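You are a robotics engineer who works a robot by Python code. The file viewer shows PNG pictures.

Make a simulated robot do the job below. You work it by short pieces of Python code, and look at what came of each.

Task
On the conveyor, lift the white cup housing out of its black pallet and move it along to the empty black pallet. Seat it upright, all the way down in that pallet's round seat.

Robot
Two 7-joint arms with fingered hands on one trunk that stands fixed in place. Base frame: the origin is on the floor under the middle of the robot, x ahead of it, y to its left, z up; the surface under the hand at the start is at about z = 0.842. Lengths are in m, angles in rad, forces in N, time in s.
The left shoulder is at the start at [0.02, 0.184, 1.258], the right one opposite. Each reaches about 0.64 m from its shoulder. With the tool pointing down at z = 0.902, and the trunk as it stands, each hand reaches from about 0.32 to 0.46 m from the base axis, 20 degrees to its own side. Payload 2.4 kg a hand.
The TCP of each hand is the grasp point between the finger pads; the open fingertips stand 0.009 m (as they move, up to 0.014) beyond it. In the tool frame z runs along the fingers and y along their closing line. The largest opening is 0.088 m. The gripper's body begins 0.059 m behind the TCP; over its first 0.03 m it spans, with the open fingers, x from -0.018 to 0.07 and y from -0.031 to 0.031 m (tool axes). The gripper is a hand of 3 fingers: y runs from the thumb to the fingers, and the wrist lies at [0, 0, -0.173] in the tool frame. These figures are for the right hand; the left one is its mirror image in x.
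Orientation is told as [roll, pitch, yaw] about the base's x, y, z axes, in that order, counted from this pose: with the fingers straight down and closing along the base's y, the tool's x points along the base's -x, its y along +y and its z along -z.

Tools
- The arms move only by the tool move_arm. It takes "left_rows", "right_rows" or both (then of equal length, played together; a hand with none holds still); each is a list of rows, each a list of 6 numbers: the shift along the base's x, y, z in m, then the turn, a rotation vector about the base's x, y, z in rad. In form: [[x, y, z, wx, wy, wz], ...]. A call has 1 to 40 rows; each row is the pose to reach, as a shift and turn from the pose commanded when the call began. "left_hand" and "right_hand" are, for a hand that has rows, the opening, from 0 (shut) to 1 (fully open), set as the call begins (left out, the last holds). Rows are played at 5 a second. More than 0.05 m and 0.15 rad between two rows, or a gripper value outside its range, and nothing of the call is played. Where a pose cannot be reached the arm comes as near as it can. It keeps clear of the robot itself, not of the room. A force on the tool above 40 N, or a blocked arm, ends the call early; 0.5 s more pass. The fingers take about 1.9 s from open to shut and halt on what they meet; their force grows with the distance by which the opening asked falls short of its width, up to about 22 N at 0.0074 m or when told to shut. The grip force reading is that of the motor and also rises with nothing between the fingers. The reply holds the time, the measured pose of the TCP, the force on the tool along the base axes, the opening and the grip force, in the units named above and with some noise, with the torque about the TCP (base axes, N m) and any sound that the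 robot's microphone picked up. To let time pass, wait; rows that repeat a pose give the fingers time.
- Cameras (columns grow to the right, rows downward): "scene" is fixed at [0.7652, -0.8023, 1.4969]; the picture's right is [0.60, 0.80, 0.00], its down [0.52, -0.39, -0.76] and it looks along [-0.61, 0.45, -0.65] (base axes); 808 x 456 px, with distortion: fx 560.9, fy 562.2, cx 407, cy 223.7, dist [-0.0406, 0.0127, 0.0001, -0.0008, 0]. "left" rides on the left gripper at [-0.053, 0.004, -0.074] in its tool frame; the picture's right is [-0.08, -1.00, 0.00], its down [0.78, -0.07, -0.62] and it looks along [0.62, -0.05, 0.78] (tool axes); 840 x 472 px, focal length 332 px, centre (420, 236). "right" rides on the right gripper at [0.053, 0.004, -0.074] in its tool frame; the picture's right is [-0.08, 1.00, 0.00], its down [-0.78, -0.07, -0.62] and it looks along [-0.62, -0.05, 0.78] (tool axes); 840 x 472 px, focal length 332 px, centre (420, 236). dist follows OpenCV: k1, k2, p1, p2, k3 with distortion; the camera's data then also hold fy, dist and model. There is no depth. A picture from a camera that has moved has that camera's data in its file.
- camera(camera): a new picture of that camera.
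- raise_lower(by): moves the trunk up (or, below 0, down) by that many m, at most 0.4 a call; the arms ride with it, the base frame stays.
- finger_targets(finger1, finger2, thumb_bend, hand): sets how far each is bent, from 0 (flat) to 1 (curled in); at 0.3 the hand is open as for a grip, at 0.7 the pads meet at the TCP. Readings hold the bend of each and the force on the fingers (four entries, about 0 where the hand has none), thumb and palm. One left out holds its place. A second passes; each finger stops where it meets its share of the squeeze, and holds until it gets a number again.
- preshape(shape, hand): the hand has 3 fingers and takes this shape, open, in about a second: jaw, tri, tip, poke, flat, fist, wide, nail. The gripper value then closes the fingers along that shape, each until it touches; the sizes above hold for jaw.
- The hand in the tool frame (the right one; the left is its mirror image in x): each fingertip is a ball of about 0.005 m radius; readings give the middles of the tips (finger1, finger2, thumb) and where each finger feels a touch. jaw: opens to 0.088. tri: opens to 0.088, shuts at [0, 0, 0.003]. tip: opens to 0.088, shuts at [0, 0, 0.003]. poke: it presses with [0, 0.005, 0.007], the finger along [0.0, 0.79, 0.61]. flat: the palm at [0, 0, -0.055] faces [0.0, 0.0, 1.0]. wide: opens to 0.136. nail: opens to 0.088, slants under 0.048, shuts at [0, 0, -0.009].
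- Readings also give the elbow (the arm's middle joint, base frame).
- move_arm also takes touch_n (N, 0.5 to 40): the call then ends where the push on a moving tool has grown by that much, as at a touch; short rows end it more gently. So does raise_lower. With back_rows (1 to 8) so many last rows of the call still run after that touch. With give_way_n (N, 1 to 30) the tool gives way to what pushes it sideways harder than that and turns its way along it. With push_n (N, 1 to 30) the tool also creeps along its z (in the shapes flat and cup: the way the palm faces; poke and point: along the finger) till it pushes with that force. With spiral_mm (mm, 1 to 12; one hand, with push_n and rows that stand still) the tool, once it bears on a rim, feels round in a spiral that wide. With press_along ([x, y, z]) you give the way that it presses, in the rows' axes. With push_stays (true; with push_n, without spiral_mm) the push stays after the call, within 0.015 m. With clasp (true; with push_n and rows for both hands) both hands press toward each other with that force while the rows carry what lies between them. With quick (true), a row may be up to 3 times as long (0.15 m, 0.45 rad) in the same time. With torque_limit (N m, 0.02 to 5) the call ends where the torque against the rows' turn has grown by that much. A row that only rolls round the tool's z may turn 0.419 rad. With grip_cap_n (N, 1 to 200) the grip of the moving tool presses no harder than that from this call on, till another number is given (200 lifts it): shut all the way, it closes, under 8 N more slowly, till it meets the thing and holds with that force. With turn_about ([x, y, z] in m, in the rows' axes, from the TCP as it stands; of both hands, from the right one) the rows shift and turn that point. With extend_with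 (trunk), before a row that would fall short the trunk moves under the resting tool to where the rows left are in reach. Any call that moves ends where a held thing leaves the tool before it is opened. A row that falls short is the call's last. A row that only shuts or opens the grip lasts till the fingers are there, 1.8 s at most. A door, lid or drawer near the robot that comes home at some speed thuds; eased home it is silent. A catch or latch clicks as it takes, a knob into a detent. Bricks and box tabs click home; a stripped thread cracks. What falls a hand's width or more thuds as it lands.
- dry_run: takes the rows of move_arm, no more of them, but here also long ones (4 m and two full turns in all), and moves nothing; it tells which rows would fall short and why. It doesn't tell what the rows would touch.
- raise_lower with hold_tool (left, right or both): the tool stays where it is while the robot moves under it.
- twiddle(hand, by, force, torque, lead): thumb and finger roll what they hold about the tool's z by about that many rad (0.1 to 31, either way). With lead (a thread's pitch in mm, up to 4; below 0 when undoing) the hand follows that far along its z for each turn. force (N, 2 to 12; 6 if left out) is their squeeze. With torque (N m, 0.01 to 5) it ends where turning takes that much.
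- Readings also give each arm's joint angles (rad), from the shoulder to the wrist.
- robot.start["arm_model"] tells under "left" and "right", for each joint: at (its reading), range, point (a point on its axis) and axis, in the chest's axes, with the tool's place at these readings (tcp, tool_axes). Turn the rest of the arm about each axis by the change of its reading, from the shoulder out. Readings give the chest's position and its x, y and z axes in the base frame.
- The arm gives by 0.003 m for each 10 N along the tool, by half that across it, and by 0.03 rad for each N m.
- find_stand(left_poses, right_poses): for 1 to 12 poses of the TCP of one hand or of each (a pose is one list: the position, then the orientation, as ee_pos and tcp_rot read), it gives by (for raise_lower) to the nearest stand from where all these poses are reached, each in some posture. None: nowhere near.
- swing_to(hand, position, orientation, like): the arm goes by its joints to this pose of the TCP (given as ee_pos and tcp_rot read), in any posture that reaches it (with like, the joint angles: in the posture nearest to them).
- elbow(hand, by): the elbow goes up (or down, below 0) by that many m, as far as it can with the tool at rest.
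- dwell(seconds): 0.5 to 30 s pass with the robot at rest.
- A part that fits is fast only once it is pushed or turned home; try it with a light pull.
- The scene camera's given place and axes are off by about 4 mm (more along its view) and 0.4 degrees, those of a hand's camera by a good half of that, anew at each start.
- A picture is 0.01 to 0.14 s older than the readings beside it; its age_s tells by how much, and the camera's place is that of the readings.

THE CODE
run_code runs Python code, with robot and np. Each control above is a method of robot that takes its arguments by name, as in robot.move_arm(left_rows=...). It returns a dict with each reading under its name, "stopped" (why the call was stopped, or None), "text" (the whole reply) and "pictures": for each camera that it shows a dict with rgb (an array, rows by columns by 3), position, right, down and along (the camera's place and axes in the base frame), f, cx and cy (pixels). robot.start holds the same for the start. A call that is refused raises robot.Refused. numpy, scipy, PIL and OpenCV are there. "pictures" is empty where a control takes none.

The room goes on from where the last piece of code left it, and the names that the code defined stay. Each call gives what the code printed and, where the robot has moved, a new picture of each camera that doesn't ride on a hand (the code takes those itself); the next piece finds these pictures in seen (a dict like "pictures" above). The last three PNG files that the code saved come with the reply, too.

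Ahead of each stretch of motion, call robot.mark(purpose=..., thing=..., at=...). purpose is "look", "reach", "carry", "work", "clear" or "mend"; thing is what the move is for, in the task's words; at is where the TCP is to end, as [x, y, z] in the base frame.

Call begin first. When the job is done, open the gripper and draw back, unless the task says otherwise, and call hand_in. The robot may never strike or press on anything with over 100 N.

Request:
begin()

```text
The code runs in /workdir/runs/start0.
t: 0.0
left_ee_pos: [0.2751, -0.0267, 1.1145]
left_tcp_rot: [0.001, -0.001, 0.002]
left_force: [0.1, 0.0, 0.2]
left_wrist_torque: [0.01, -0.04, -0.01]
left_grip_width: 0.0879
left_grasp_force: 0.1
left_shape: jaw
left_bend: [0.3, 0.3, 0.3]
left_finger forces: [0.0, 0.0, 0.1, 0.0, 0.0, 0.1]
left_fingertips: [[-0.008, 0.0486, 0.0037], [0.0081, 0.0491, 0.0032], [-0.0004, -0.0492, 0.0022]]
left_joint angles: [1.963, 0.117, 1.285, 1.775, 1.92, 1.276, -0.021]
left_elbow: [0.2437, 0.1881, 1.3443]
right_ee_pos: [0.0268, -0.4657, 1.1331]
right_tcp_rot: [0.001, 0.0, 0.001]
right_force: [0.5, 0.7, 0.6]
right_wrist_torque: [-0.05, 0.04, -0.03]
right_grip_width: 0.0881
right_grasp_force: 0.0
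right_shape: jaw
right_bend: [0.3, 0.3, 0.3]
right_finger forces: [0.0, 0.0, 0.0, 0.0, 0.0, 0.0]
right_fingertips: [[0.0079, 0.0485, 0.0039], [-0.0077, 0.049, 0.0037], [-0.0004, -0.0503, 0.0038]]
right_joint angles: [2.389, 0.469, -1.695, 2.04, -2.15, 1.035, -0.822]
right_elbow: [0.155, -0.3164, 1.4082]
trunk travel left (down, up): [-0.472, 0.358]
chest position: [0.0006, -0.0008, 1.2577]
chest axes: [[1.0, 0.0, -0.0002], [0.0, 1.0, 0.0001], [0.0002, -0.0001, 1.0]]
at 0 s; pictures: scene
```

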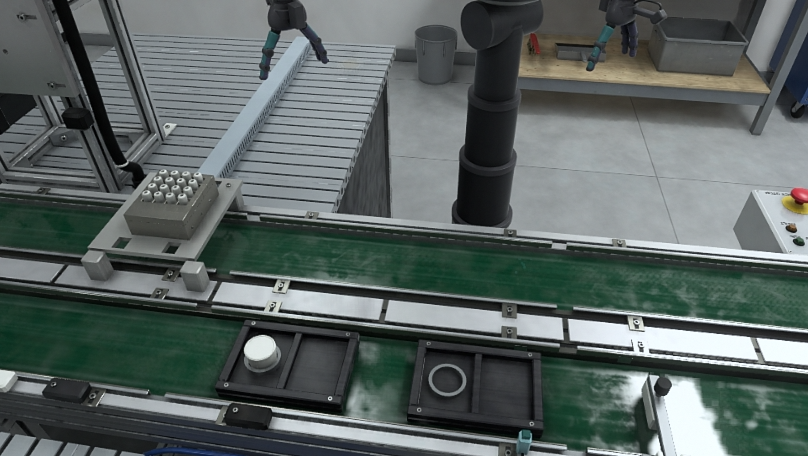

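```python
from PIL import Image
import cv2, json
def show(d,ind=0):
    for k,v in d.items():
        if isinstance(v,dict):
            print(' '*ind+k+':'); show(v,ind+2)
        elif isinstance(v,np.ndarray) and v.size>50: print(' '*ind,k,v.shape)
        else: print(' '*ind,k,str(v)[:600])
show(robot.start)
pics={}
for c in ['scene','left','right']:
    r=robot.camera(camera=c)
    p=r['pictures'][c]; pics[c]=p
    print(c,{k:v for k,v in p.items() if k!='rgb'})
im=Image.fromarray(pics['scene']['rgb'])
im.crop((190,290,570,456)).resize((1520,664),Image.LANCZOS).save('s0.png')
Image.fromarray(pics['left']['rgb']).save('l0.png')
Image.fromarray(pics['right']['rgb']).save('r0.png')
```

```text
stopped None
 text t: 0.0
left_ee_pos: [0.2751, -0.0267, 1.1145]
left_tcp_rot: [0.001, -0.001, 0.002]
left_force: [0.1, 0.0, 0.2]
left_wrist_torque: [0.01, -0.04, -0.01]
left_grip_width: 0.0879
left_grasp_force: 0.1
left_shape: jaw
left_bend: [0.3, 0.3, 0.3]
left_finger forces: [0.0, 0.0, 0.1, 0.0, 0.0, 0.1]
left_fingertips: [[-0.008, 0.0486, 0.0037], [0.0081, 0.0491, 0.0032], [-0.0004, -0.0492, 0.0022]]
left_joint angles: [1.963, 0.117, 1.285, 1.775, 1.92, 1.276, -0.021]
left_elbow: [0.2437, 0.1881, 1.3443]
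right_ee_pos: [0.0268, -0.4657, 1.1331]
right_tcp_rot: [0.001, 0.0, 0.001]
right_force: [0.5, 0.7, 0.6]
r
 t 0.0
 left_ee_pos [0.2751, -0.0267, 1.1145]
 left_tcp_rot [0.001, -0.001, 0.002]
 left_force [0.1, 0.0, 0.2]
 left_wrist_torque [0.01, -0.04, -0.01]
 left_grip_width 0.0879
 left_grasp_force 0.1
 left_shape jaw
 left_bend [0.3, 0.3, 0.3]
 left_finger forces [0.0, 0.0, 0.1, 0.0, 0.0, 0.1]
 left_fingertips [[-0.008, 0.0486, 0.0037], [0.0081, 0.0491, 0.0032], [-0.0004, -0.0492, 0.0022]]
 left_joint angles [1.963, 0.117, 1.285, 1.775, 1.92, 1.276, -0.021]
 left_elbow [0.2437, 0.1881, 1.3443]
 right_ee_pos [0.0268, -0.4657, 1.1331]
 right_tcp_rot [0.001, 0.0, 0.001]
 right_force [0.5, 0.7, 0.6]
 right_wrist_torque [-0.05, 0.04, -0.03]
 right_grip_width 0.0881
 right_grasp_force 0.0
 right_shape jaw
 right_bend [0.3, 0.3, 0.3]
 right_finger forces [0.0, 0.0, 0.0, 0.0, 0.0, 0.0]
 right_fingertips [[0.0079, 0.0485, 0.0039], [-0.0077, 0.049, 0.0037], [-0.0004, -0.0503, 0.0038]]
 right_joint angles [2.389, 0.469, -1.695, 2.04, -2.15, 1.035, -0.822]
 right_elbow [0.155, -0.3164, 1.4082]
 trunk travel left (down, up) [-0.472, 0.358]
 chest position [0.0006, -0.0008, 1.2577]
 chest axes [[1.0, 0.0, -0.0002], [0.0, 1.0, 0.0001], [0.0002, -0.0001, 1.0]]
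pictures:
  scene:
     position [ 0.7652 -0.8023  1.4969]
     right [0.5981 0.8014 0.    ]
     down [ 0.5222 -0.3897 -0.7586]
     along [-0.6079  0.4537 -0.6516]
     f 560.9
     cx 407.0
     cy 223.7
     fy 562.2
     dist [-0.0406  0.0127  0.0001 -0.0008  0.    ]
     model radial
     age_s 0.025
     rgb (456, 808, 3)
  right:
     position [-0.0252 -0.4606  1.2072]
     right [ 0.0852  0.9964 -0.0016]
     down [ 0.7815 -0.0658  0.6204]
     along [ 0.6181 -0.0541 -0.7842]
     f 331.5
     cx 420.0
     cy 236.0
     age_s 0.03
     rgb (472, 840, 3)
  left:
     position [ 0.3273 -0.0225  1.1891]
     right [ 0.0848 -0.9964 -0.002 ]
     down [-0.7808 -0.0677  0.621 ]
     along [-0.619  -0.0511 -0.7837]
     f 331.5
     cx 420.0
     cy 236.0
     age_s 0.038
     rgb (472, 840, 3)
arm_model:
  left:
     at [1.96419, 0.11729, 1.28456, 1.77517, 1.92056, 1.27636, -0.02112]
     range [[-1.15192, 2.96706], [-0.40143, 2.56563], [-2.56563, 2.56563], [0.03491, 2.51327], [-2.86234, 2.86234], [-2.00713, 2.00713], [-3.00197, 3.00197]]
     point [[0.0197, 0.1234, 0.0002], [0.0197, 0.1845, 0.0002], [0.0856, 0.1929, 0.0275], [0.2447, 0.1875, 0.0856], [0.2709, 0.1179, 0.0737], [0.2741, -0.0258, 0.0301], [0.2741, -0.0257, -0.0249]]
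     axis [[0.0, -1.0, 0.0001], [-0.3836, 0.0001, 0.9235], [-0.9172, -0.1171, -0.3809], [0.3374, 0.2803, -0.8986], [-0.0214, 0.9567, 0.2904], [0.9998, 0.0221, 0.0009], [-0.0009, -0.0002, 1.0]]
     slides [False, False, False, False, False, False, False]
     tcp [0.2742, -0.0257, -0.143]
     tool_axes [[-1.0, -0.0009, -0.0009], [-0.0009, 1.0, 0.0002], [0.0009, 0.0002, -1.0]]
  right:
     at [2.38883, 0.46984, -1.69471, 2.03977, -2.15007, 1.03411, -0.82257]
     range [[-1.15192, 2.96706], [-0.40143, 2.56563], [-2.56563, 2.56563], [0.03491, 2.51327], [-2.86234, 2.86234], [-2.00713, 2.00713], [-3.00197, 3.00197]]
     point [[0.0197, -0.123, 0.0003], [0.0197, -0.1841, 0.0003], [0.0635, -0.2166, 0.047], [0.1551, -0.3156, 0.1496], [0.1201, -0.378, 0.1258], [0.0256, -0.4658, 0.049], [0.0256, -0.4658, -0.006]]
     axis [[0.0, -1.0, 0.0001], [0.73, -0.0001, -0.6835], [0.6094, -0.4527, 0.6509], [0.6862, -0.1102, -0.719], [-0.6298, -0.5847, -0.5113], [0.6803, -0.7329, 0.0003], [0.0002, -0.0002, -1.0]]
     slides [False, False, False, False, False, False, False]
     tcp [0.0256, -0.4658, -0.1241]
     tool_axes [[-1.0, 0.0, -0.0002], [0.0, 1.0, -0.0002], [0.0002, -0.0002, -1.0]]
scene {'position': array([ 0.7652, -0.8023,  1.4969]), 'right': array([0.5981, 0.8014, 0.    ]), 'down': array([ 0.5222, -0.3897, -0.7586]), 'along': array([-0.6079,  0.4537, -0.6516]), 'f': 560.9, 'cx': 407.0, 'cy': 223.7, 'fy': 562.2, 'dist': array([-0.0406,  0.0127,  0.0001, -0.0008,  0.    ]), 'model': 'radial', 'age_s': 0.025}
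left {'position': array([ 0.3273, -0.0225,  1.1891]), 'right': array([ 0.0848, -0.9964, -0.002 ]), 'down': array([-0.7808, -0.0677,  0.621 ]), 'along': array([-0.619 , -0.0511, -0.7837]), 'f': 331.5, 'cx': 420.0, 'cy': 236.0, 'age_s': 0.038}
right {'position': array([-0.0252, -0.4606,  1.2072]), 'right': array([ 0.0852,  0.9964, -0.0016]), 'down': array([ 0.7815, -0.0658,  0.6204]), 'along': array([ 0.6181, -0.0541, -0.7842]), 'f': 331.5, 'cx': 420.0, 'cy': 236.0, 'age_s': 0.03}
at 0 s; pictures: s0.png, l0.png, r0.png
```

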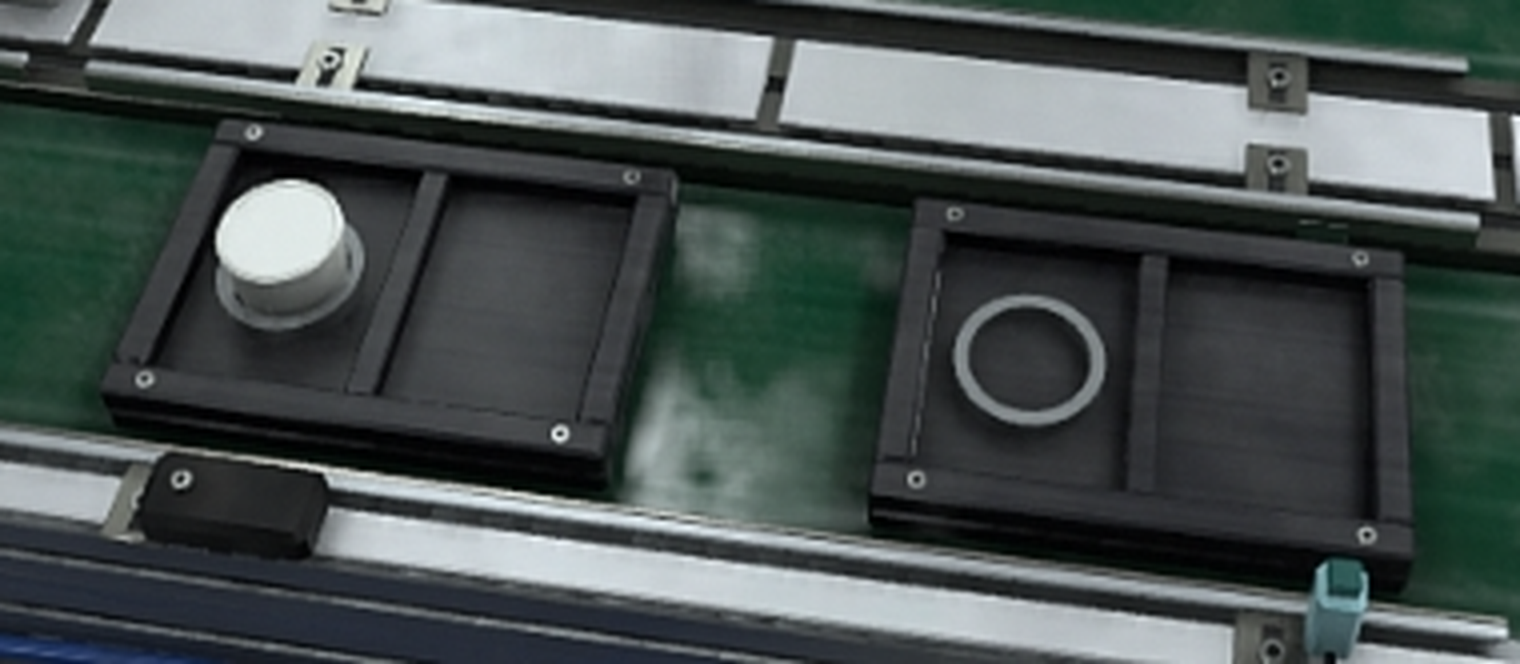

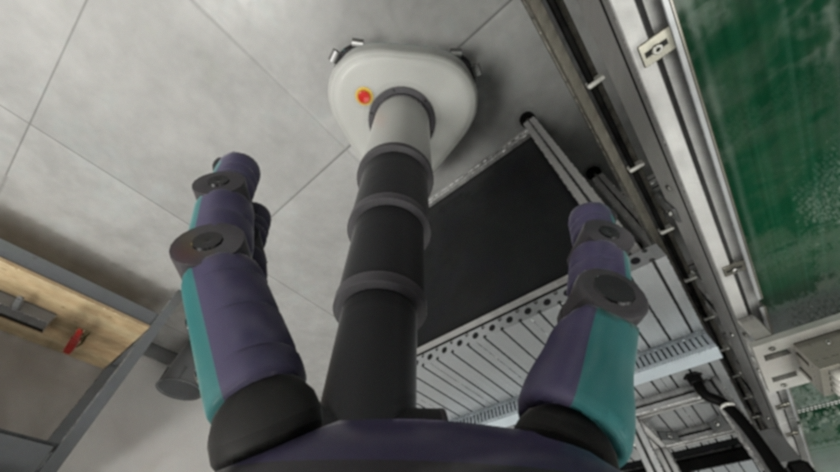

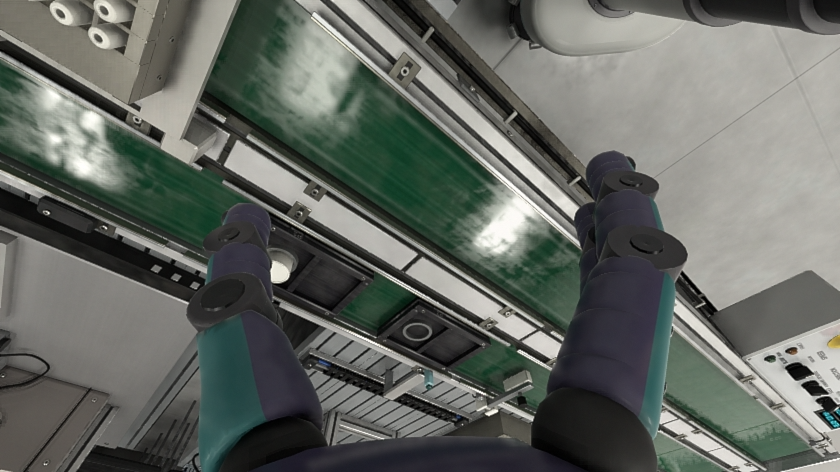

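```python
def ray(p,u,v):
    if 'dist' in p:
        K=np.array([[p['f'],0,p['cx']],[0,p['fy'],p['cy']],[0,0,1]])
        x,y=cv2.undistortPoints(np.array([[[u,v]]],float),K,np.array(p['dist'],float))[0,0]
    else:
        x=(u-p['cx'])/p['f']; y=(v-p['cy'])/p['f']
    d=x*np.array(p['right'])+y*np.array(p['down'])+np.array(p['along'])
    return np.array(p['position'],float), d/np.linalg.norm(d)
def proj(p,P):
    P=np.atleast_2d(P)-np.array(p['position'])
    x=P@p['right']/(P@p['along']); y=P@p['down']/(P@p['along'])
    if 'dist' in p:
        k1,k2,p1,p2,k3=p['dist']; r2=x*x+y*y
        s=1+k1*r2+k2*r2*r2+k3*r2**3
        x,y=x*s+2*p1*x*y+p2*(r2+2*x*x), y*s+p1*(r2+2*y*y)+2*p2*x*y
        return np.stack([p['cx']+p['f']*x,p['cy']+p['fy']*y],1)
    return np.stack([p['cx']+p['f']*x,p['cy']+p['f']*y],1)
def onz(p,u,v,z):
    o,d=ray(p,u,v); return o+d*(z-o[2])/d[2]
def tri(obs):
    A=np.zeros((3,3));b=np.zeros(3)
    rs=[ray(*o) for o in obs]
    for o,d in rs:
        M=np.eye(3)-np.outer(d,d);A+=M;b+=M@o
    X=np.linalg.solve(A,b)
    return X,[np.linalg.norm(np.cross(X-o,d)) for o,d in rs]
def crop(p,box,s,name):
    im=Image.fromarray(p['rgb']).crop(box)
    im.resize((im.width*s,im.height*s),Image.BICUBIC).save(name)
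S=pics['scene'];R=pics['right']
crop(R,(250,220,510,390),6,'a.png')
crop(S,(230,325,300,385),14,'b.png')
crop(S,(410,350,490,410),14,'c.png')
print(tri([(S,447,379.5),(R,416.5,331.5)]))
```

```text
(array([ 0.45593286, -0.5071532 ,  0.86199328]), [np.float64(0.0012571728174521346), np.float64(0.0012571728174522398)])
at 0 s; pictures: a.png, b.png, c.png
```

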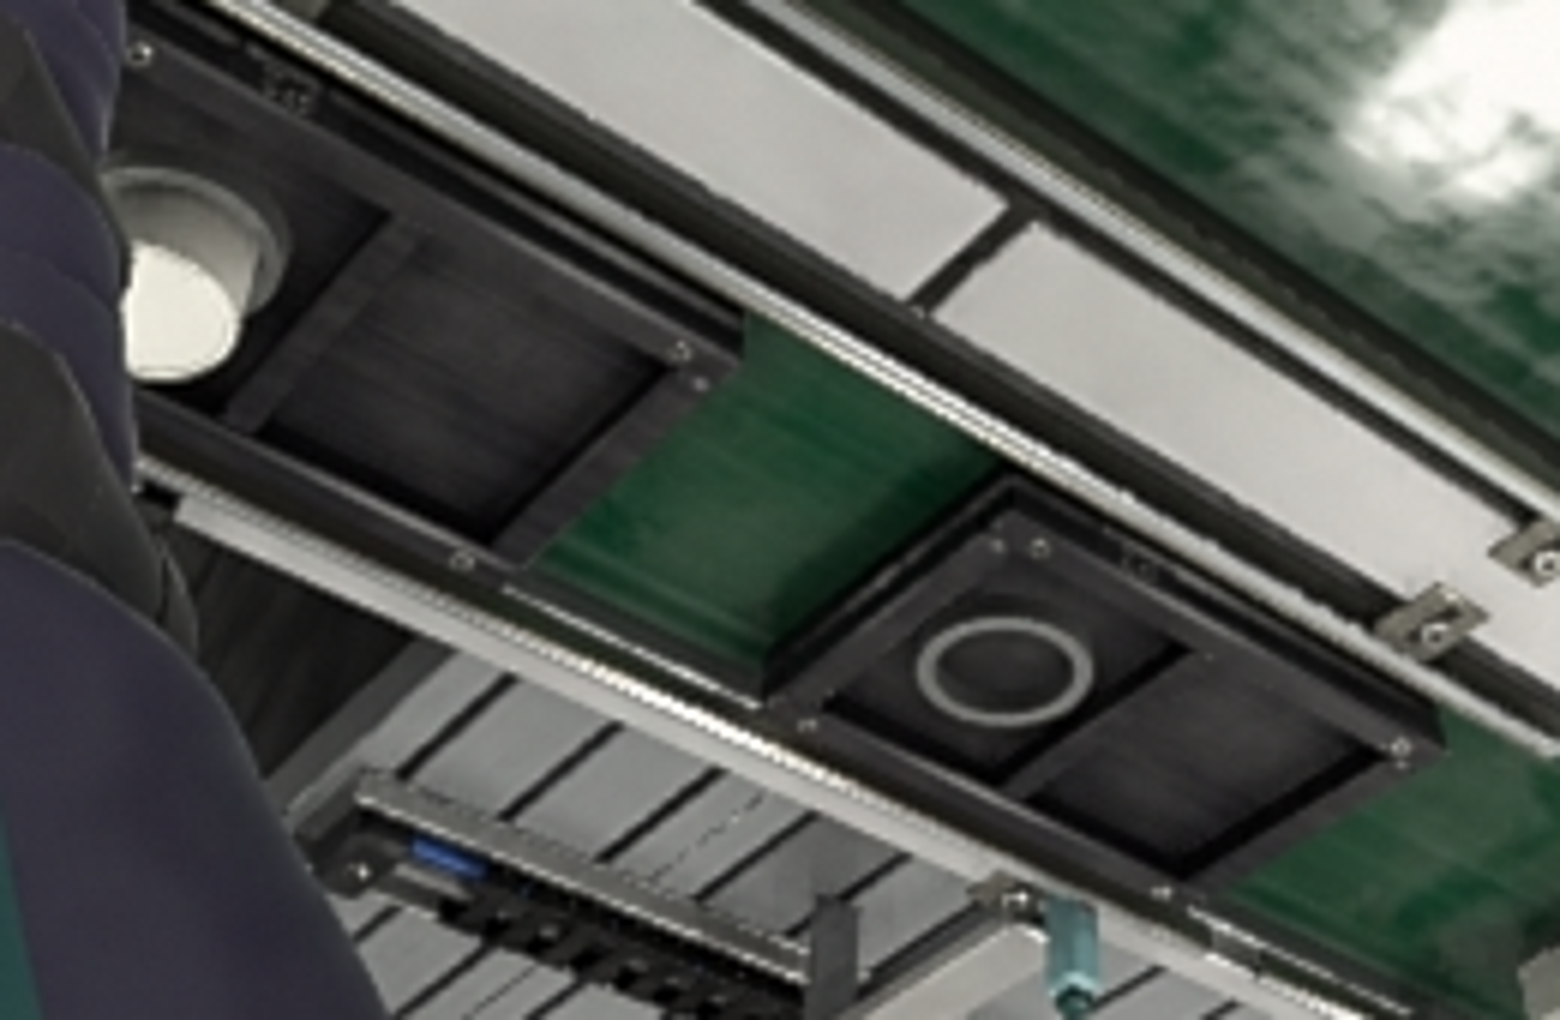

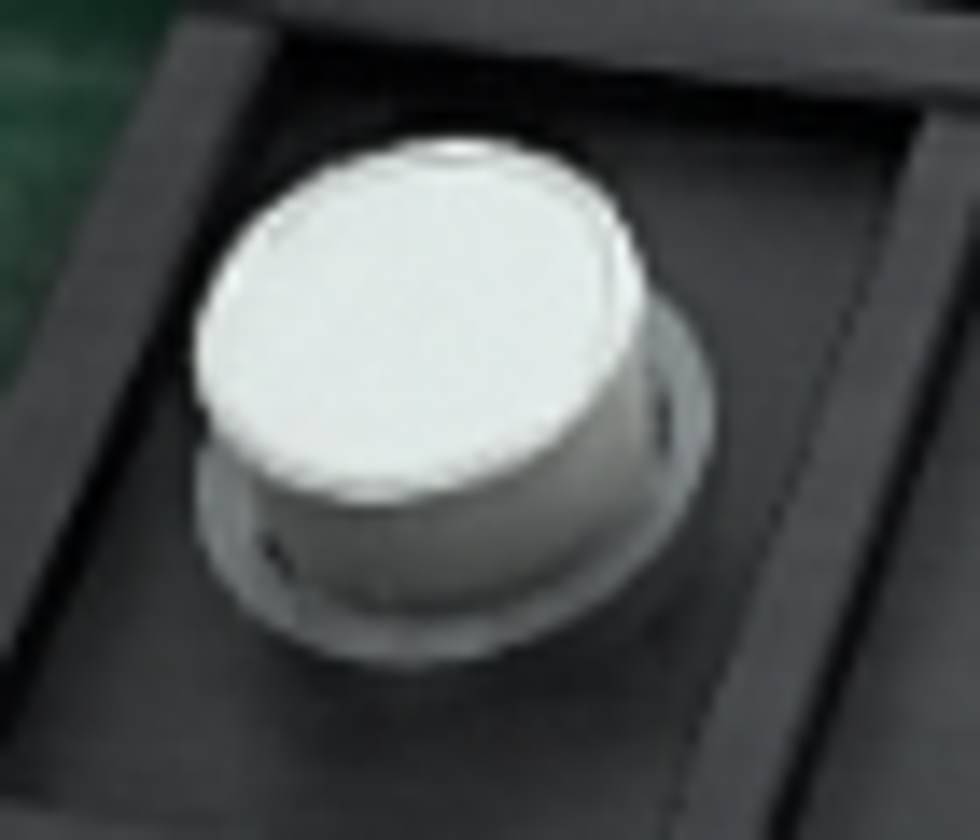

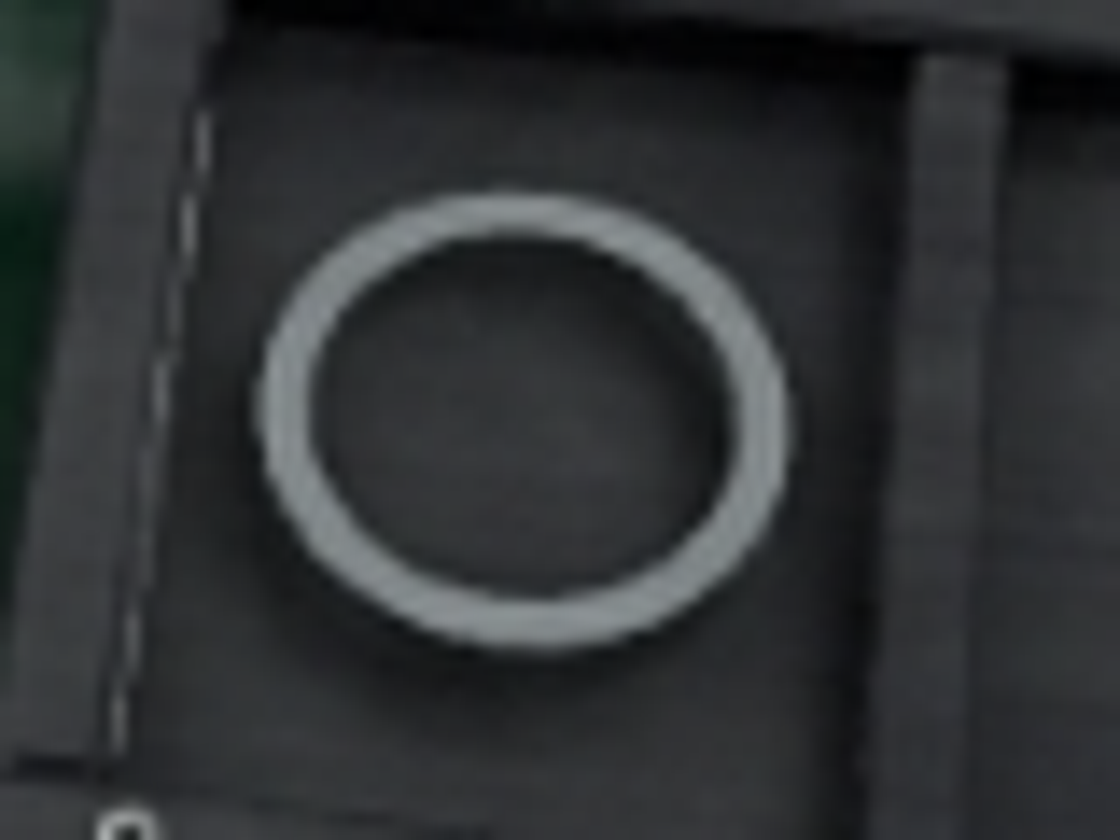

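```python
def cs(X,Y): return (190+X/4,290+Y/4)
def ca(X,Y): return (250+X/6,220+Y/6)
pairs={'ring':((410+524/14,350+421/14),ca(1005,671)),
 'p1 NW':(cs(254,132),ca(141,52)),'p1 NE':(cs(632,177),ca(680,351)),'p1 SE':(cs(560,434),ca(462,559)),
 'p2 NW':(cs(955,214),ca(1040,546)),'p2 NE':(cs(1360,259),ca(1401,746)),'p2 SW':(cs(917,480),ca(808,723)),'p2 SE':(cs(1367,535),ca(1162,891)),
 'cuptop':((230+420/14,325+320/14),ca(160,312)),
 'bolt':(cs(1277,163),ca(1433,634)),'bolt2':(cs(1277,76),ca(1545,563))}
for k,(a,b) in pairs.items():
    X,e=tri([(S,*a),(R,*b)]); print(k,X.round(4),np.round(e,4))
def circ(P):
    P=np.array(P)[:,:2];A=np.c_[2*P,np.ones(len(P))];s=np.linalg.lstsq(A,(P**2).sum(1),rcond=None)[0]
    r=np.sqrt(s[2]+s[0]**2+s[1]**2);return s[:2].round(4),round(r,4),np.std(np.linalg.norm(P-s[:2],axis=1)).round(5)
z=0.862
print('ring out',circ([onz(S,410+x/14,350+y/14,z) for x,y in [(256,410),(520,190),(793,430),(535,652),(340,250),(715,270),(715,590),(335,575)]]))
print('ring in',circ([onz(S,410+x/14,350+y/14,z) for x,y in [(313,410),(520,236),(733,425),(530,598)]]))
print('ring1 out',circ([onz(S,230+x/14,325+y/14,z) for x,y in [(195,490),(410,666),(718,410),(600,600),(260,620),(670,305)]]))
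for z in [0.88,0.885,0.89,0.895,0.9]:
    print(z,'top',circ([onz(S,230+x/14,325+y/14,z) for x,y in [(193,350),(460,135),(648,285),(370,506),(280,195),(570,430),(240,455),(590,180)]]))
```

```text
ring [ 0.4569 -0.5063  0.8617] [0.0005 0.0005]
p1 NW [ 0.2174 -0.6711  0.8644] [0.0015 0.0015]
p1 NE [ 0.3169 -0.5727  0.8652] [0.0011 0.0011]
p1 SE [ 0.39   -0.6459  0.8655] [0.0012 0.0012]
p2 NW [ 0.3978 -0.4913  0.8653] [0.0007 0.0007]
p2 NE [ 0.4962 -0.3928  0.8665] [0.0003 0.0003]
p2 SW [ 0.4713 -0.5648  0.866 ] [0.0009 0.0009]
p2 SE [ 0.5695 -0.466   0.8669] [0.0005 0.0005]
cuptop [ 0.2778 -0.6847  0.8814] [0.0002 0.0002]
bolt [ 0.4479 -0.3847  0.8632] [0.0007 0.0007]
bolt2 [ 0.4189 -0.3559  0.8632] [0.0005 0.0005]
ring out (array([ 0.4567, -0.5056]), np.float64(0.0251), np.float64(0.00013))
ring in (array([ 0.4564, -0.5055]), np.float64(0.0198), np.float64(4e-05))
ring1 out (array([ 0.2782, -0.685 ]), np.float64(0.025), np.float64(0.00021))
0.88 top (array([ 0.276 , -0.6844]), np.float64(0.0216), np.float64(0.00025))
0.885 top (array([ 0.28  , -0.6854]), np.float64(0.0214), np.float64(0.00025))
0.89 top (array([ 0.2839, -0.6863]), np.float64(0.0212), np.float64(0.00024))
0.895 top (array([ 0.2879, -0.6873]), np.float64(0.0211), np.float64(0.00024))
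0.9 top (array([ 0.2919, -0.6882]), np.float64(0.0209), np.float64(0.00024))
at 0 s; pictures: none, as the robot has not moved
```

```python
from scipy.spatial.transform import Rotation as Ro, Slerp
from scipy.optimize import least_squares
R0=np.diag([-1.,1,-1])
def rpy2R(r): return Ro.from_euler('xyz',r).as_matrix()@R0
def R2rpy(M): return Ro.from_matrix(M@R0.T).as_euler('xyz')
def Rtool(az,tilt):
    o=np.array([np.cos(az),np.sin(az),0]);up=np.array([0,0,1.])
    z=np.sin(tilt)*o-np.cos(tilt)*up; x=np.cos(tilt)*o+np.sin(tilt)*up
    return np.c_[x,np.cross(z,x),z]
d=np.radians
cup=np.array([0.278,-0.685,0.878]); seat=np.array([0.4565,-0.5057,0.878])
for az in [-55,-62,-70]:
  for t in [36,38,40,43]:
    M=Rtool(d(az),d(t)); rp=list(R2rpy(M))
    poses=[list(p+[0,0,h])+rp for p in (cup,seat) for h in (0,0.05)]
    r=robot.find_stand(right_poses=poses)
    print(az,t,np.round(rp,3),r['text'][:200])
for nm,(u,v,z) in {'near rail':(500,232,0.86),'near rail2':(300,213,0.86),'fixture top':(175,185,0.93),'fixture corner':(242,180,0.9),'post':(195,268,0.89),'sensor':(525,435,0.89),'post2':(662,382,0.92),'blackbox':(248,412,0.87)}.items():
    print(nm,onz(S,u,v,z).round(3))
print(tri([(S,195,268),(R,195,145)]))
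```

```text
-55 36 [0.    0.628 2.182] by: None
-55 38 [0.    0.663 2.182] by: None
-55 40 [0.    0.698 2.182] by: None
-55 43 [0.    0.75  2.182] by: None
-62 36 [0.    0.628 2.059] by: None
-62 38 [0.    0.663 2.059] by: None
-62 40 [0.    0.698 2.059] by: None
-62 43 [0.    0.75  2.059] by: None
-70 36 [-0.     0.628  1.92 ] by: None
-70 38 [0.    0.663 1.92 ] by: None
-70 40 [0.    0.698 1.92 ] by: None
-70 43 [0.   0.75 1.92] by: None
near rail [ 0.284 -0.244  0.86 ]
near rail2 [ 0.033 -0.494  0.86 ]
fixture top [-0.08  -0.663  0.93 ]
fixture corner [-0.066 -0.553  0.9  ]
post [ 0.088 -0.701  0.89 ]
sensor [ 0.582 -0.495  0.89 ]
post2 [ 0.643 -0.329  0.92 ]
blackbox [ 0.349 -0.738  0.87 ]
(array([ 0.08942281, -0.69992602,  0.88946807]), [np.float64(0.0017944855021212393), np.float64(0.0017944855021213622)])
at 0 s; pictures: scene
```

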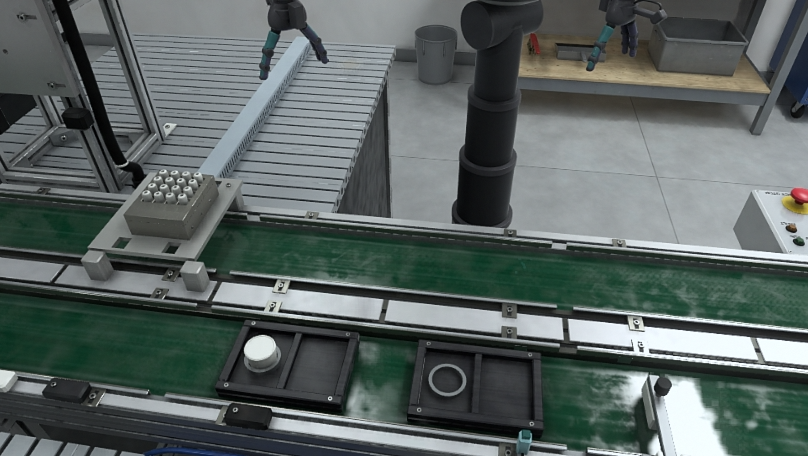

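```python
AM=robot.start['arm_model']['right']
at=np.array(AM['at']);PT=np.array(AM['point']);AX=np.array(AM['axis']);RG=np.array(AM['range'])
AX=AX/np.linalg.norm(AX,axis=1)[:,None]
T0=np.array(AM['tcp']);A0=np.array(AM['tool_axes']).T
def fk(q):
    Rm=np.eye(3);t=np.zeros(3);pts=[]
    for i in range(7):
        pts.append(Rm@PT[i]+t)
        Ri=Ro.from_rotvec(AX[i]*(q[i]-at[i])).as_matrix()
        t=t+Rm@(PT[i]-Ri@PT[i]);Rm=Rm@Ri
    return Rm@T0+t,Rm@A0,pts
def ik(P,M,cz,q0,w=1e-3):
    def f(q):
        p,m,_=fk(q)
        return np.r_[p+[0,0,cz]-P,0.2*Ro.from_matrix(m@M.T).as_rotvec(),w*(q-q0)]
    s=least_squares(f,np.clip(q0,RG[:,0]+.02,RG[:,1]-.02),bounds=(RG[:,0]+.01,RG[:,1]-.01))
    return s.x,np.linalg.norm(s.fun[:6])
for q4 in [0.035,0.1,0.2,0.3,0.4,0.5,0.6,0.7,0.8,1.0]:
    q=at.copy();q[3]=q4;p,m,pts=fk(q);print(q4,np.linalg.norm(pts[5]-pts[1]).round(4))
for t in [40,45,50]:
    for P in (cup,seat):
        q,e=ik(P,Rtool(d(-62),d(t)),1.05,at);print(t,q.round(2),round(e,4),(fk(q)[2][3]+[0,0,1.05]).round(3))
for t in [40,43,46,50,55,60,70]:
    out=[]
    for P,az in ((cup,-62.8),(seat,-36.4)):
        for flip in (0,1):
            M=Rtool(d(az),d(t))
            if flip: M=M@np.diag([-1.,-1,1])
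            out.append(robot.find_stand(right_poses=[list(P)+list(R2rpy(M))])['text'][:40])
    print(t,out)
```

```text
0.035 0.4609
0.1 0.4621
0.2 0.463
0.3 0.4627
0.4 0.4613
0.5 0.4587
0.6 0.455
0.7 0.4502
0.8 0.4442
1.0 0.429
40 [ 1.76  0.87 -0.95  0.62 -1.99  0.6  -2.02] 0.0 [ 0.157 -0.381  1.061]
40 [ 1.61  0.18 -1.21  0.76 -2.05  0.67 -1.29] 0.0 [ 0.251 -0.252  1.051]
45 [ 2.    0.93 -0.69  0.8  -2.37  0.31 -2.07] 0.0 [ 0.147 -0.385  1.086]
45 [ 1.63  0.12 -1.16  0.89 -2.07  0.52 -1.32] 0.0 [ 0.254 -0.237  1.053]
50 [ 2.16  1.01 -0.54  0.92 -2.85  0.08 -1.85] 0.0 [ 0.129 -0.394  1.097]
50 [ 1.64  0.08 -1.11  0.98 -2.11  0.37 -1.31] 0.0 [ 0.257 -0.227  1.055]
40 ['by: None', 'by: None', 'by: -0.2', 'by: -0.2']
43 ['by: None', 'by: None', 'by: -0.2', 'by: -0.2']
46 ['by: None', 'by: None', 'by: -0.2', 'by: -0.2']
50 ['by: -0.3', 'by: -0.3', 'by: -0.3', 'by: -0.3']
55 ['by: -0.3', 'by: -0.3', 'by: -0.3', 'by: -0.3']
60 ['by: -0.3', 'by: -0.3', 'by: -0.3', 'by: -0.3']
70 ['by: -0.3', 'by: -0.3', 'by: -0.3', 'by: -0.3']
at 0 s; pictures: scene
```

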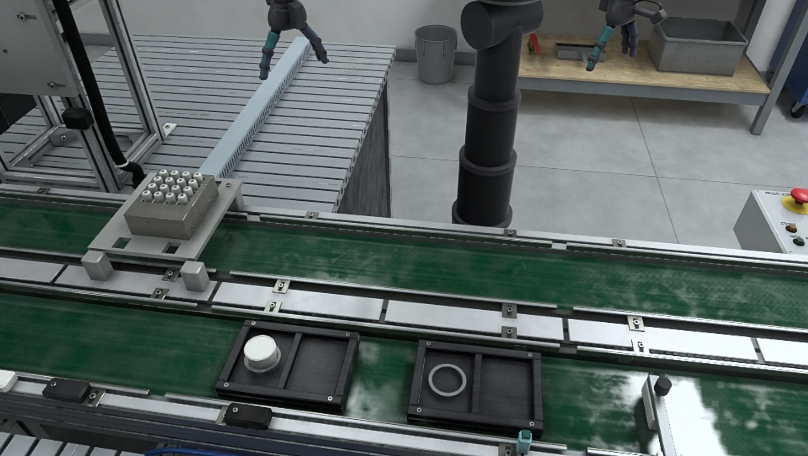

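```python
cur_p=np.array(robot.start['right_ee_pos']);cur_M=rpy2R(robot.start['right_tcp_rot'])
def row(P,M,p0=None,M0=None):
    p0=cur_p if p0 is None else p0; M0=cur_M if M0 is None else M0
    return list(np.r_[np.array(P)-p0,Ro.from_matrix(M@M0.T).as_rotvec()])
for t in [38,40,42,45,48,52]:
    M=Rtool(d(-62),d(t))
    r=robot.dry_run(right_rows=[row(cup+[0,0,0.26],M),row(cup+[0,0,0.23],M),row(cup+[0,0,0.26],M),row(seat+[0,0,0.26],M),row(seat+[0,0,0.23],M)])
    print(t,r['text'])
print(r.keys())
```

```text
38 every row is in reach
right fingertips at the last pose, as now bent (base frame): [[0.416, -0.537, 1.11], [0.41, -0.526, 1.101], [0.501, -0.484, 1.106]]
40 every row is in reach
right fingertips at the last pose, as now bent (base frame): [[0.416, -0.537, 1.111], [0.411, -0.526, 1.1], [0.501, -0.484, 1.107]]
42 every row is in reach
right fingertips at the last pose, as now bent (base frame): [[0.416, -0.537, 1.111], [0.411, -0.526, 1.1], [0.501, -0.484, 1.107]]
45 every row is in reach
right fingertips at the last pose, as now bent (base frame): [[0.416, -0.536, 1.112], [0.411, -0.526, 1.1], [0.501, -0.484, 1.107]]
48 every row is in reach
right fingertips at the last pose, as now bent (base frame): [[0.416, -0.536, 1.112], [0.411, -0.527, 1.1], [0.501, -0.484, 1.107]]
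52 every row is in reach
right fingertips at the last pose, as now bent (base frame): [[0.416, -0.536, 1.113], [0.411, -0.527, 1.1], [0.501, -0.485, 1.107]]
dict_keys(['stopped', 'text', 'every row is in reach', 'right fingertips at the last pose, as now bent (base frame)', 'pictures'])
at 0 s; pictures: scene
```

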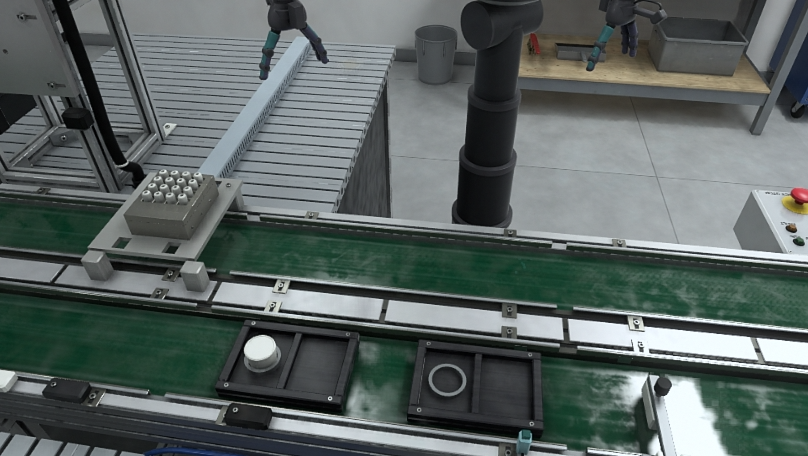

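```python
def ease(n):
    s=np.arange(1,n+1)/n
    return 0.5-0.5*np.cos(np.pi*s)
def mkrows(dp,rv,n):
    return [list(map(float,np.r_[np.array(dp)*s,np.array(rv)*s])) for s in ease(n)]
def rd(r):
    for k in ['stopped','t','right_ee_pos','right_tcp_rot','right_force','right_wrist_torque','right_grip_width','right_grasp_force','right_finger forces','right_fingertips','right_joint angles','right_elbow','chest position']:
        print(k,r.get(k))
MG=Rtool(d(-62),d(40))
P1=np.array([0.278,-0.685,1.135])
rw=row(P1,MG); print(np.round(rw,3),np.linalg.norm(rw[3:]))
rows=mkrows(rw[:3],rw[3:],24)
dr=robot.dry_run(right_rows=rows);print(dr['text'])
if 'every row is in reach' in dr['text']:
    robot.mark(purpose='reach',thing='white cup housing',at=[0.278,-0.685,0.878])
    r=robot.move_arm(right_rows=rows,right_hand=0.7);rd(r)
    r1=robot.camera(camera='right');H1=r1['pictures']['right']
    Image.fromarray(H1['rgb']).resize((1680,944),Image.BICUBIC).save('h1.png')
```

```text
[ 0.251 -0.219  0.002 -0.715  0.428  1.961] 2.1306187423592977
every row is in reach
right fingertips at the last pose, as now bent (base frame): [[0.238, -0.716, 1.138], [0.232, -0.705, 1.127], [0.322, -0.663, 1.134]]
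stopped None
t 5.3
right_ee_pos [0.2775, -0.6858, 1.1354]
right_tcp_rot [-0.001, 0.697, 2.058]
right_force [0.0, -0.3, 0.0]
right_wrist_torque [0.02, 0.04, 0.01]
right_grip_width 0.0609
right_grasp_force 0.1
right_finger forces [0.0, 0.0, 0.0, 0.0, 0.0, 0.0]
right_fingertips [[0.0085, 0.0359, 0.0029], [-0.0077, 0.0361, 0.0037], [0.0001, -0.0371, 0.0031]]
right_joint angles [2.018, 0.871, -0.969, 0.656, -2.3, 0.639, -1.918]
right_elbow [0.1498, -0.3808, 1.3044]
chest position [0.0006, -0.0008, 1.2576]
at 5 s; pictures: scene, h1.png
```

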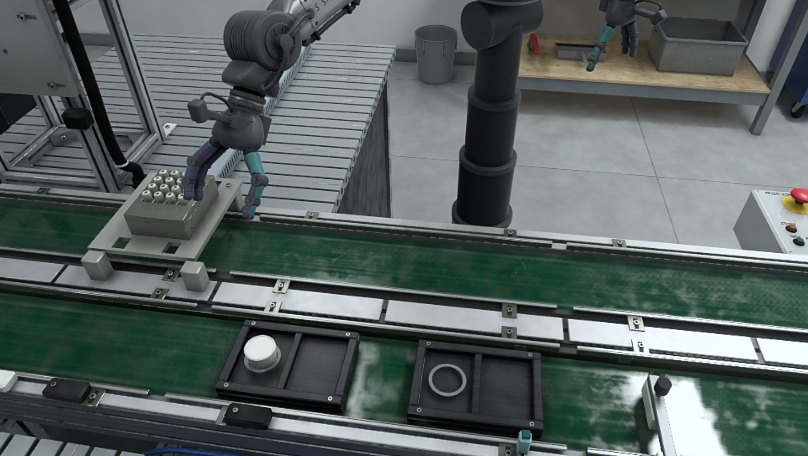

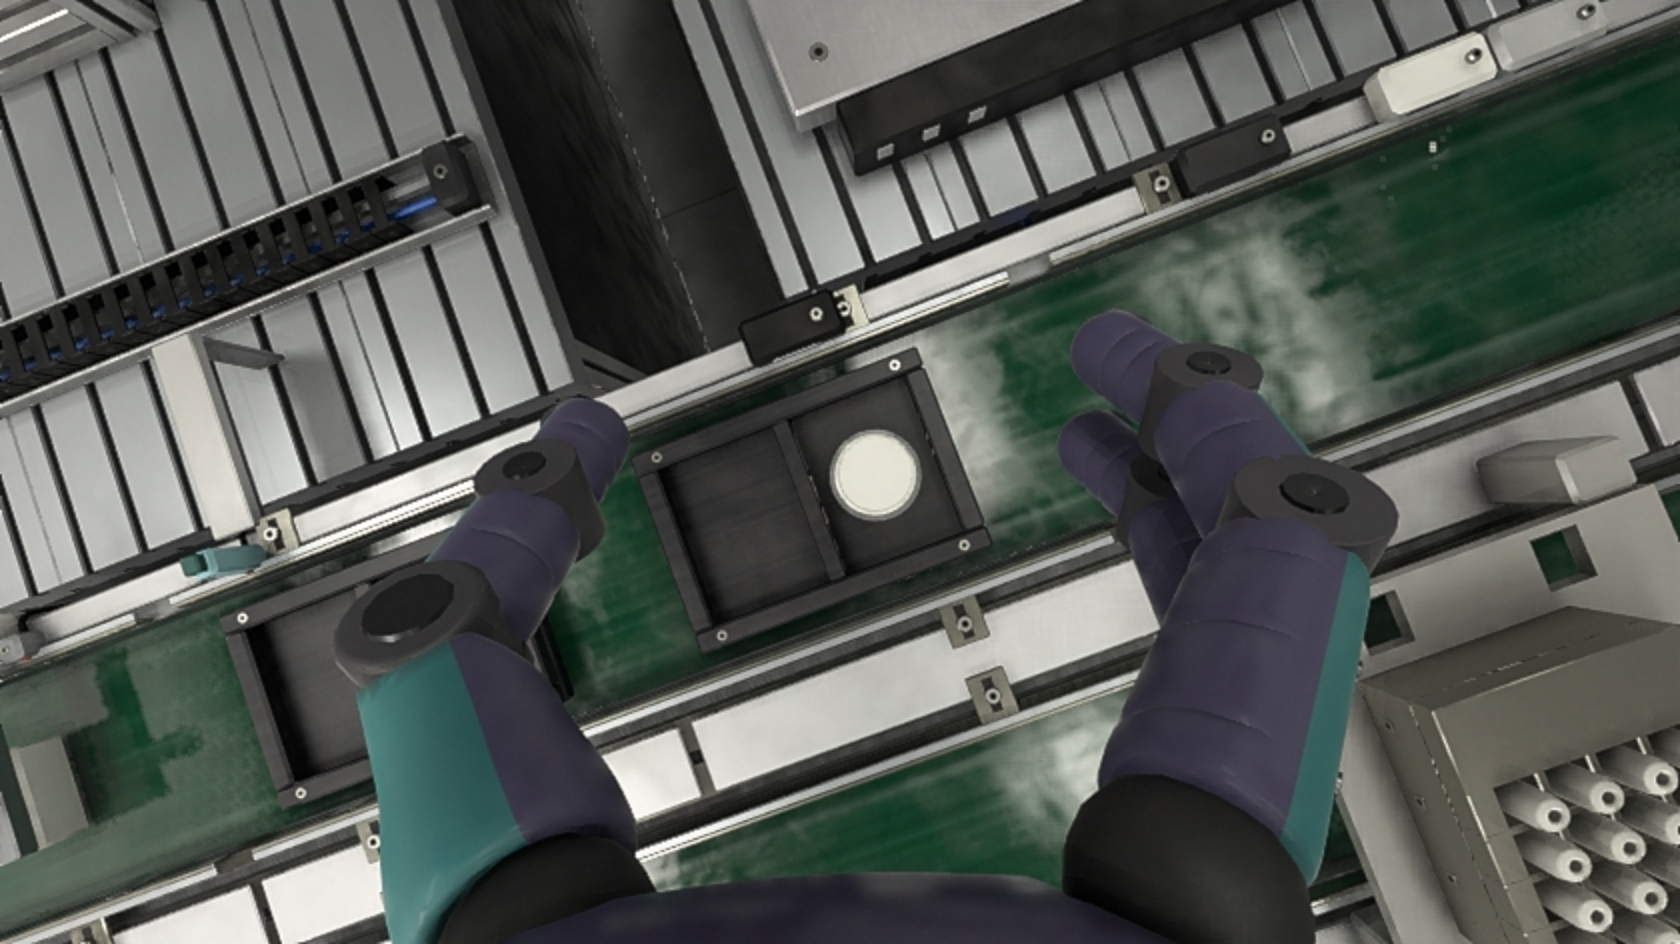

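```python
print('cup from H1',onz(H1,875/2,474/2,0.8825), tri([(S,230+420/14,325+320/14),(H1,875/2,474/2)]))
robot.mark(purpose='reach',thing='white cup housing',at=[0.278,-0.685,0.925])
r=robot.raise_lower(by=-0.21);rd(r)
r2=robot.camera(camera='right');H2=r2['pictures']['right']
print({k:v for k,v in H2.items() if k!='rgb'})
Image.fromarray(H2['rgb']).resize((1680,944),Image.BICUBIC).save('h2.png')
crop(H2,(340,150,520,310),6,'h2c.png')
```

```text
cup from H1 [ 0.27462532 -0.68738875  0.8825    ] (array([ 0.27507141, -0.68588916,  0.87872534]), [np.float64(0.0016145717312103813), np.float64(0.0016145717312106087)])
stopped None
t 8.6
right_ee_pos [0.2772, -0.6871, 0.9257]
right_tcp_rot [0.0, 0.697, 2.058]
right_force [-0.2, -0.3, 0.8]
right_wrist_torque [0.0, 0.01, 0.0]
right_grip_width 0.0609
right_grasp_force 0.0
right_finger forces [0.0, 0.1, 0.0, 0.0, 0.0, 0.1]
right_fingertips [[0.0085, 0.0359, 0.0029], [-0.0077, 0.0361, 0.0037], [0.0001, -0.0371, 0.0031]]
right_joint angles [2.032, 0.88, -0.939, 0.651, -2.356, 0.63, -1.897]
right_elbow [0.1469, -0.3828, 1.0951]
chest position [0.0014, -0.0012, 1.0486]
{'position': array([ 0.272 , -0.6815,  1.0157]), 'right': array([-0.9104, -0.4099, -0.0559]), 'down': array([-0.4093,  0.9121, -0.0216]), 'along': array([ 0.0598,  0.0031, -0.9982]), 'f': 331.5, 'cx': 420.0, 'cy': 236.0, 'age_s': 0.033}
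at 9 s; pictures: scene, h2.png, h2c.png
```

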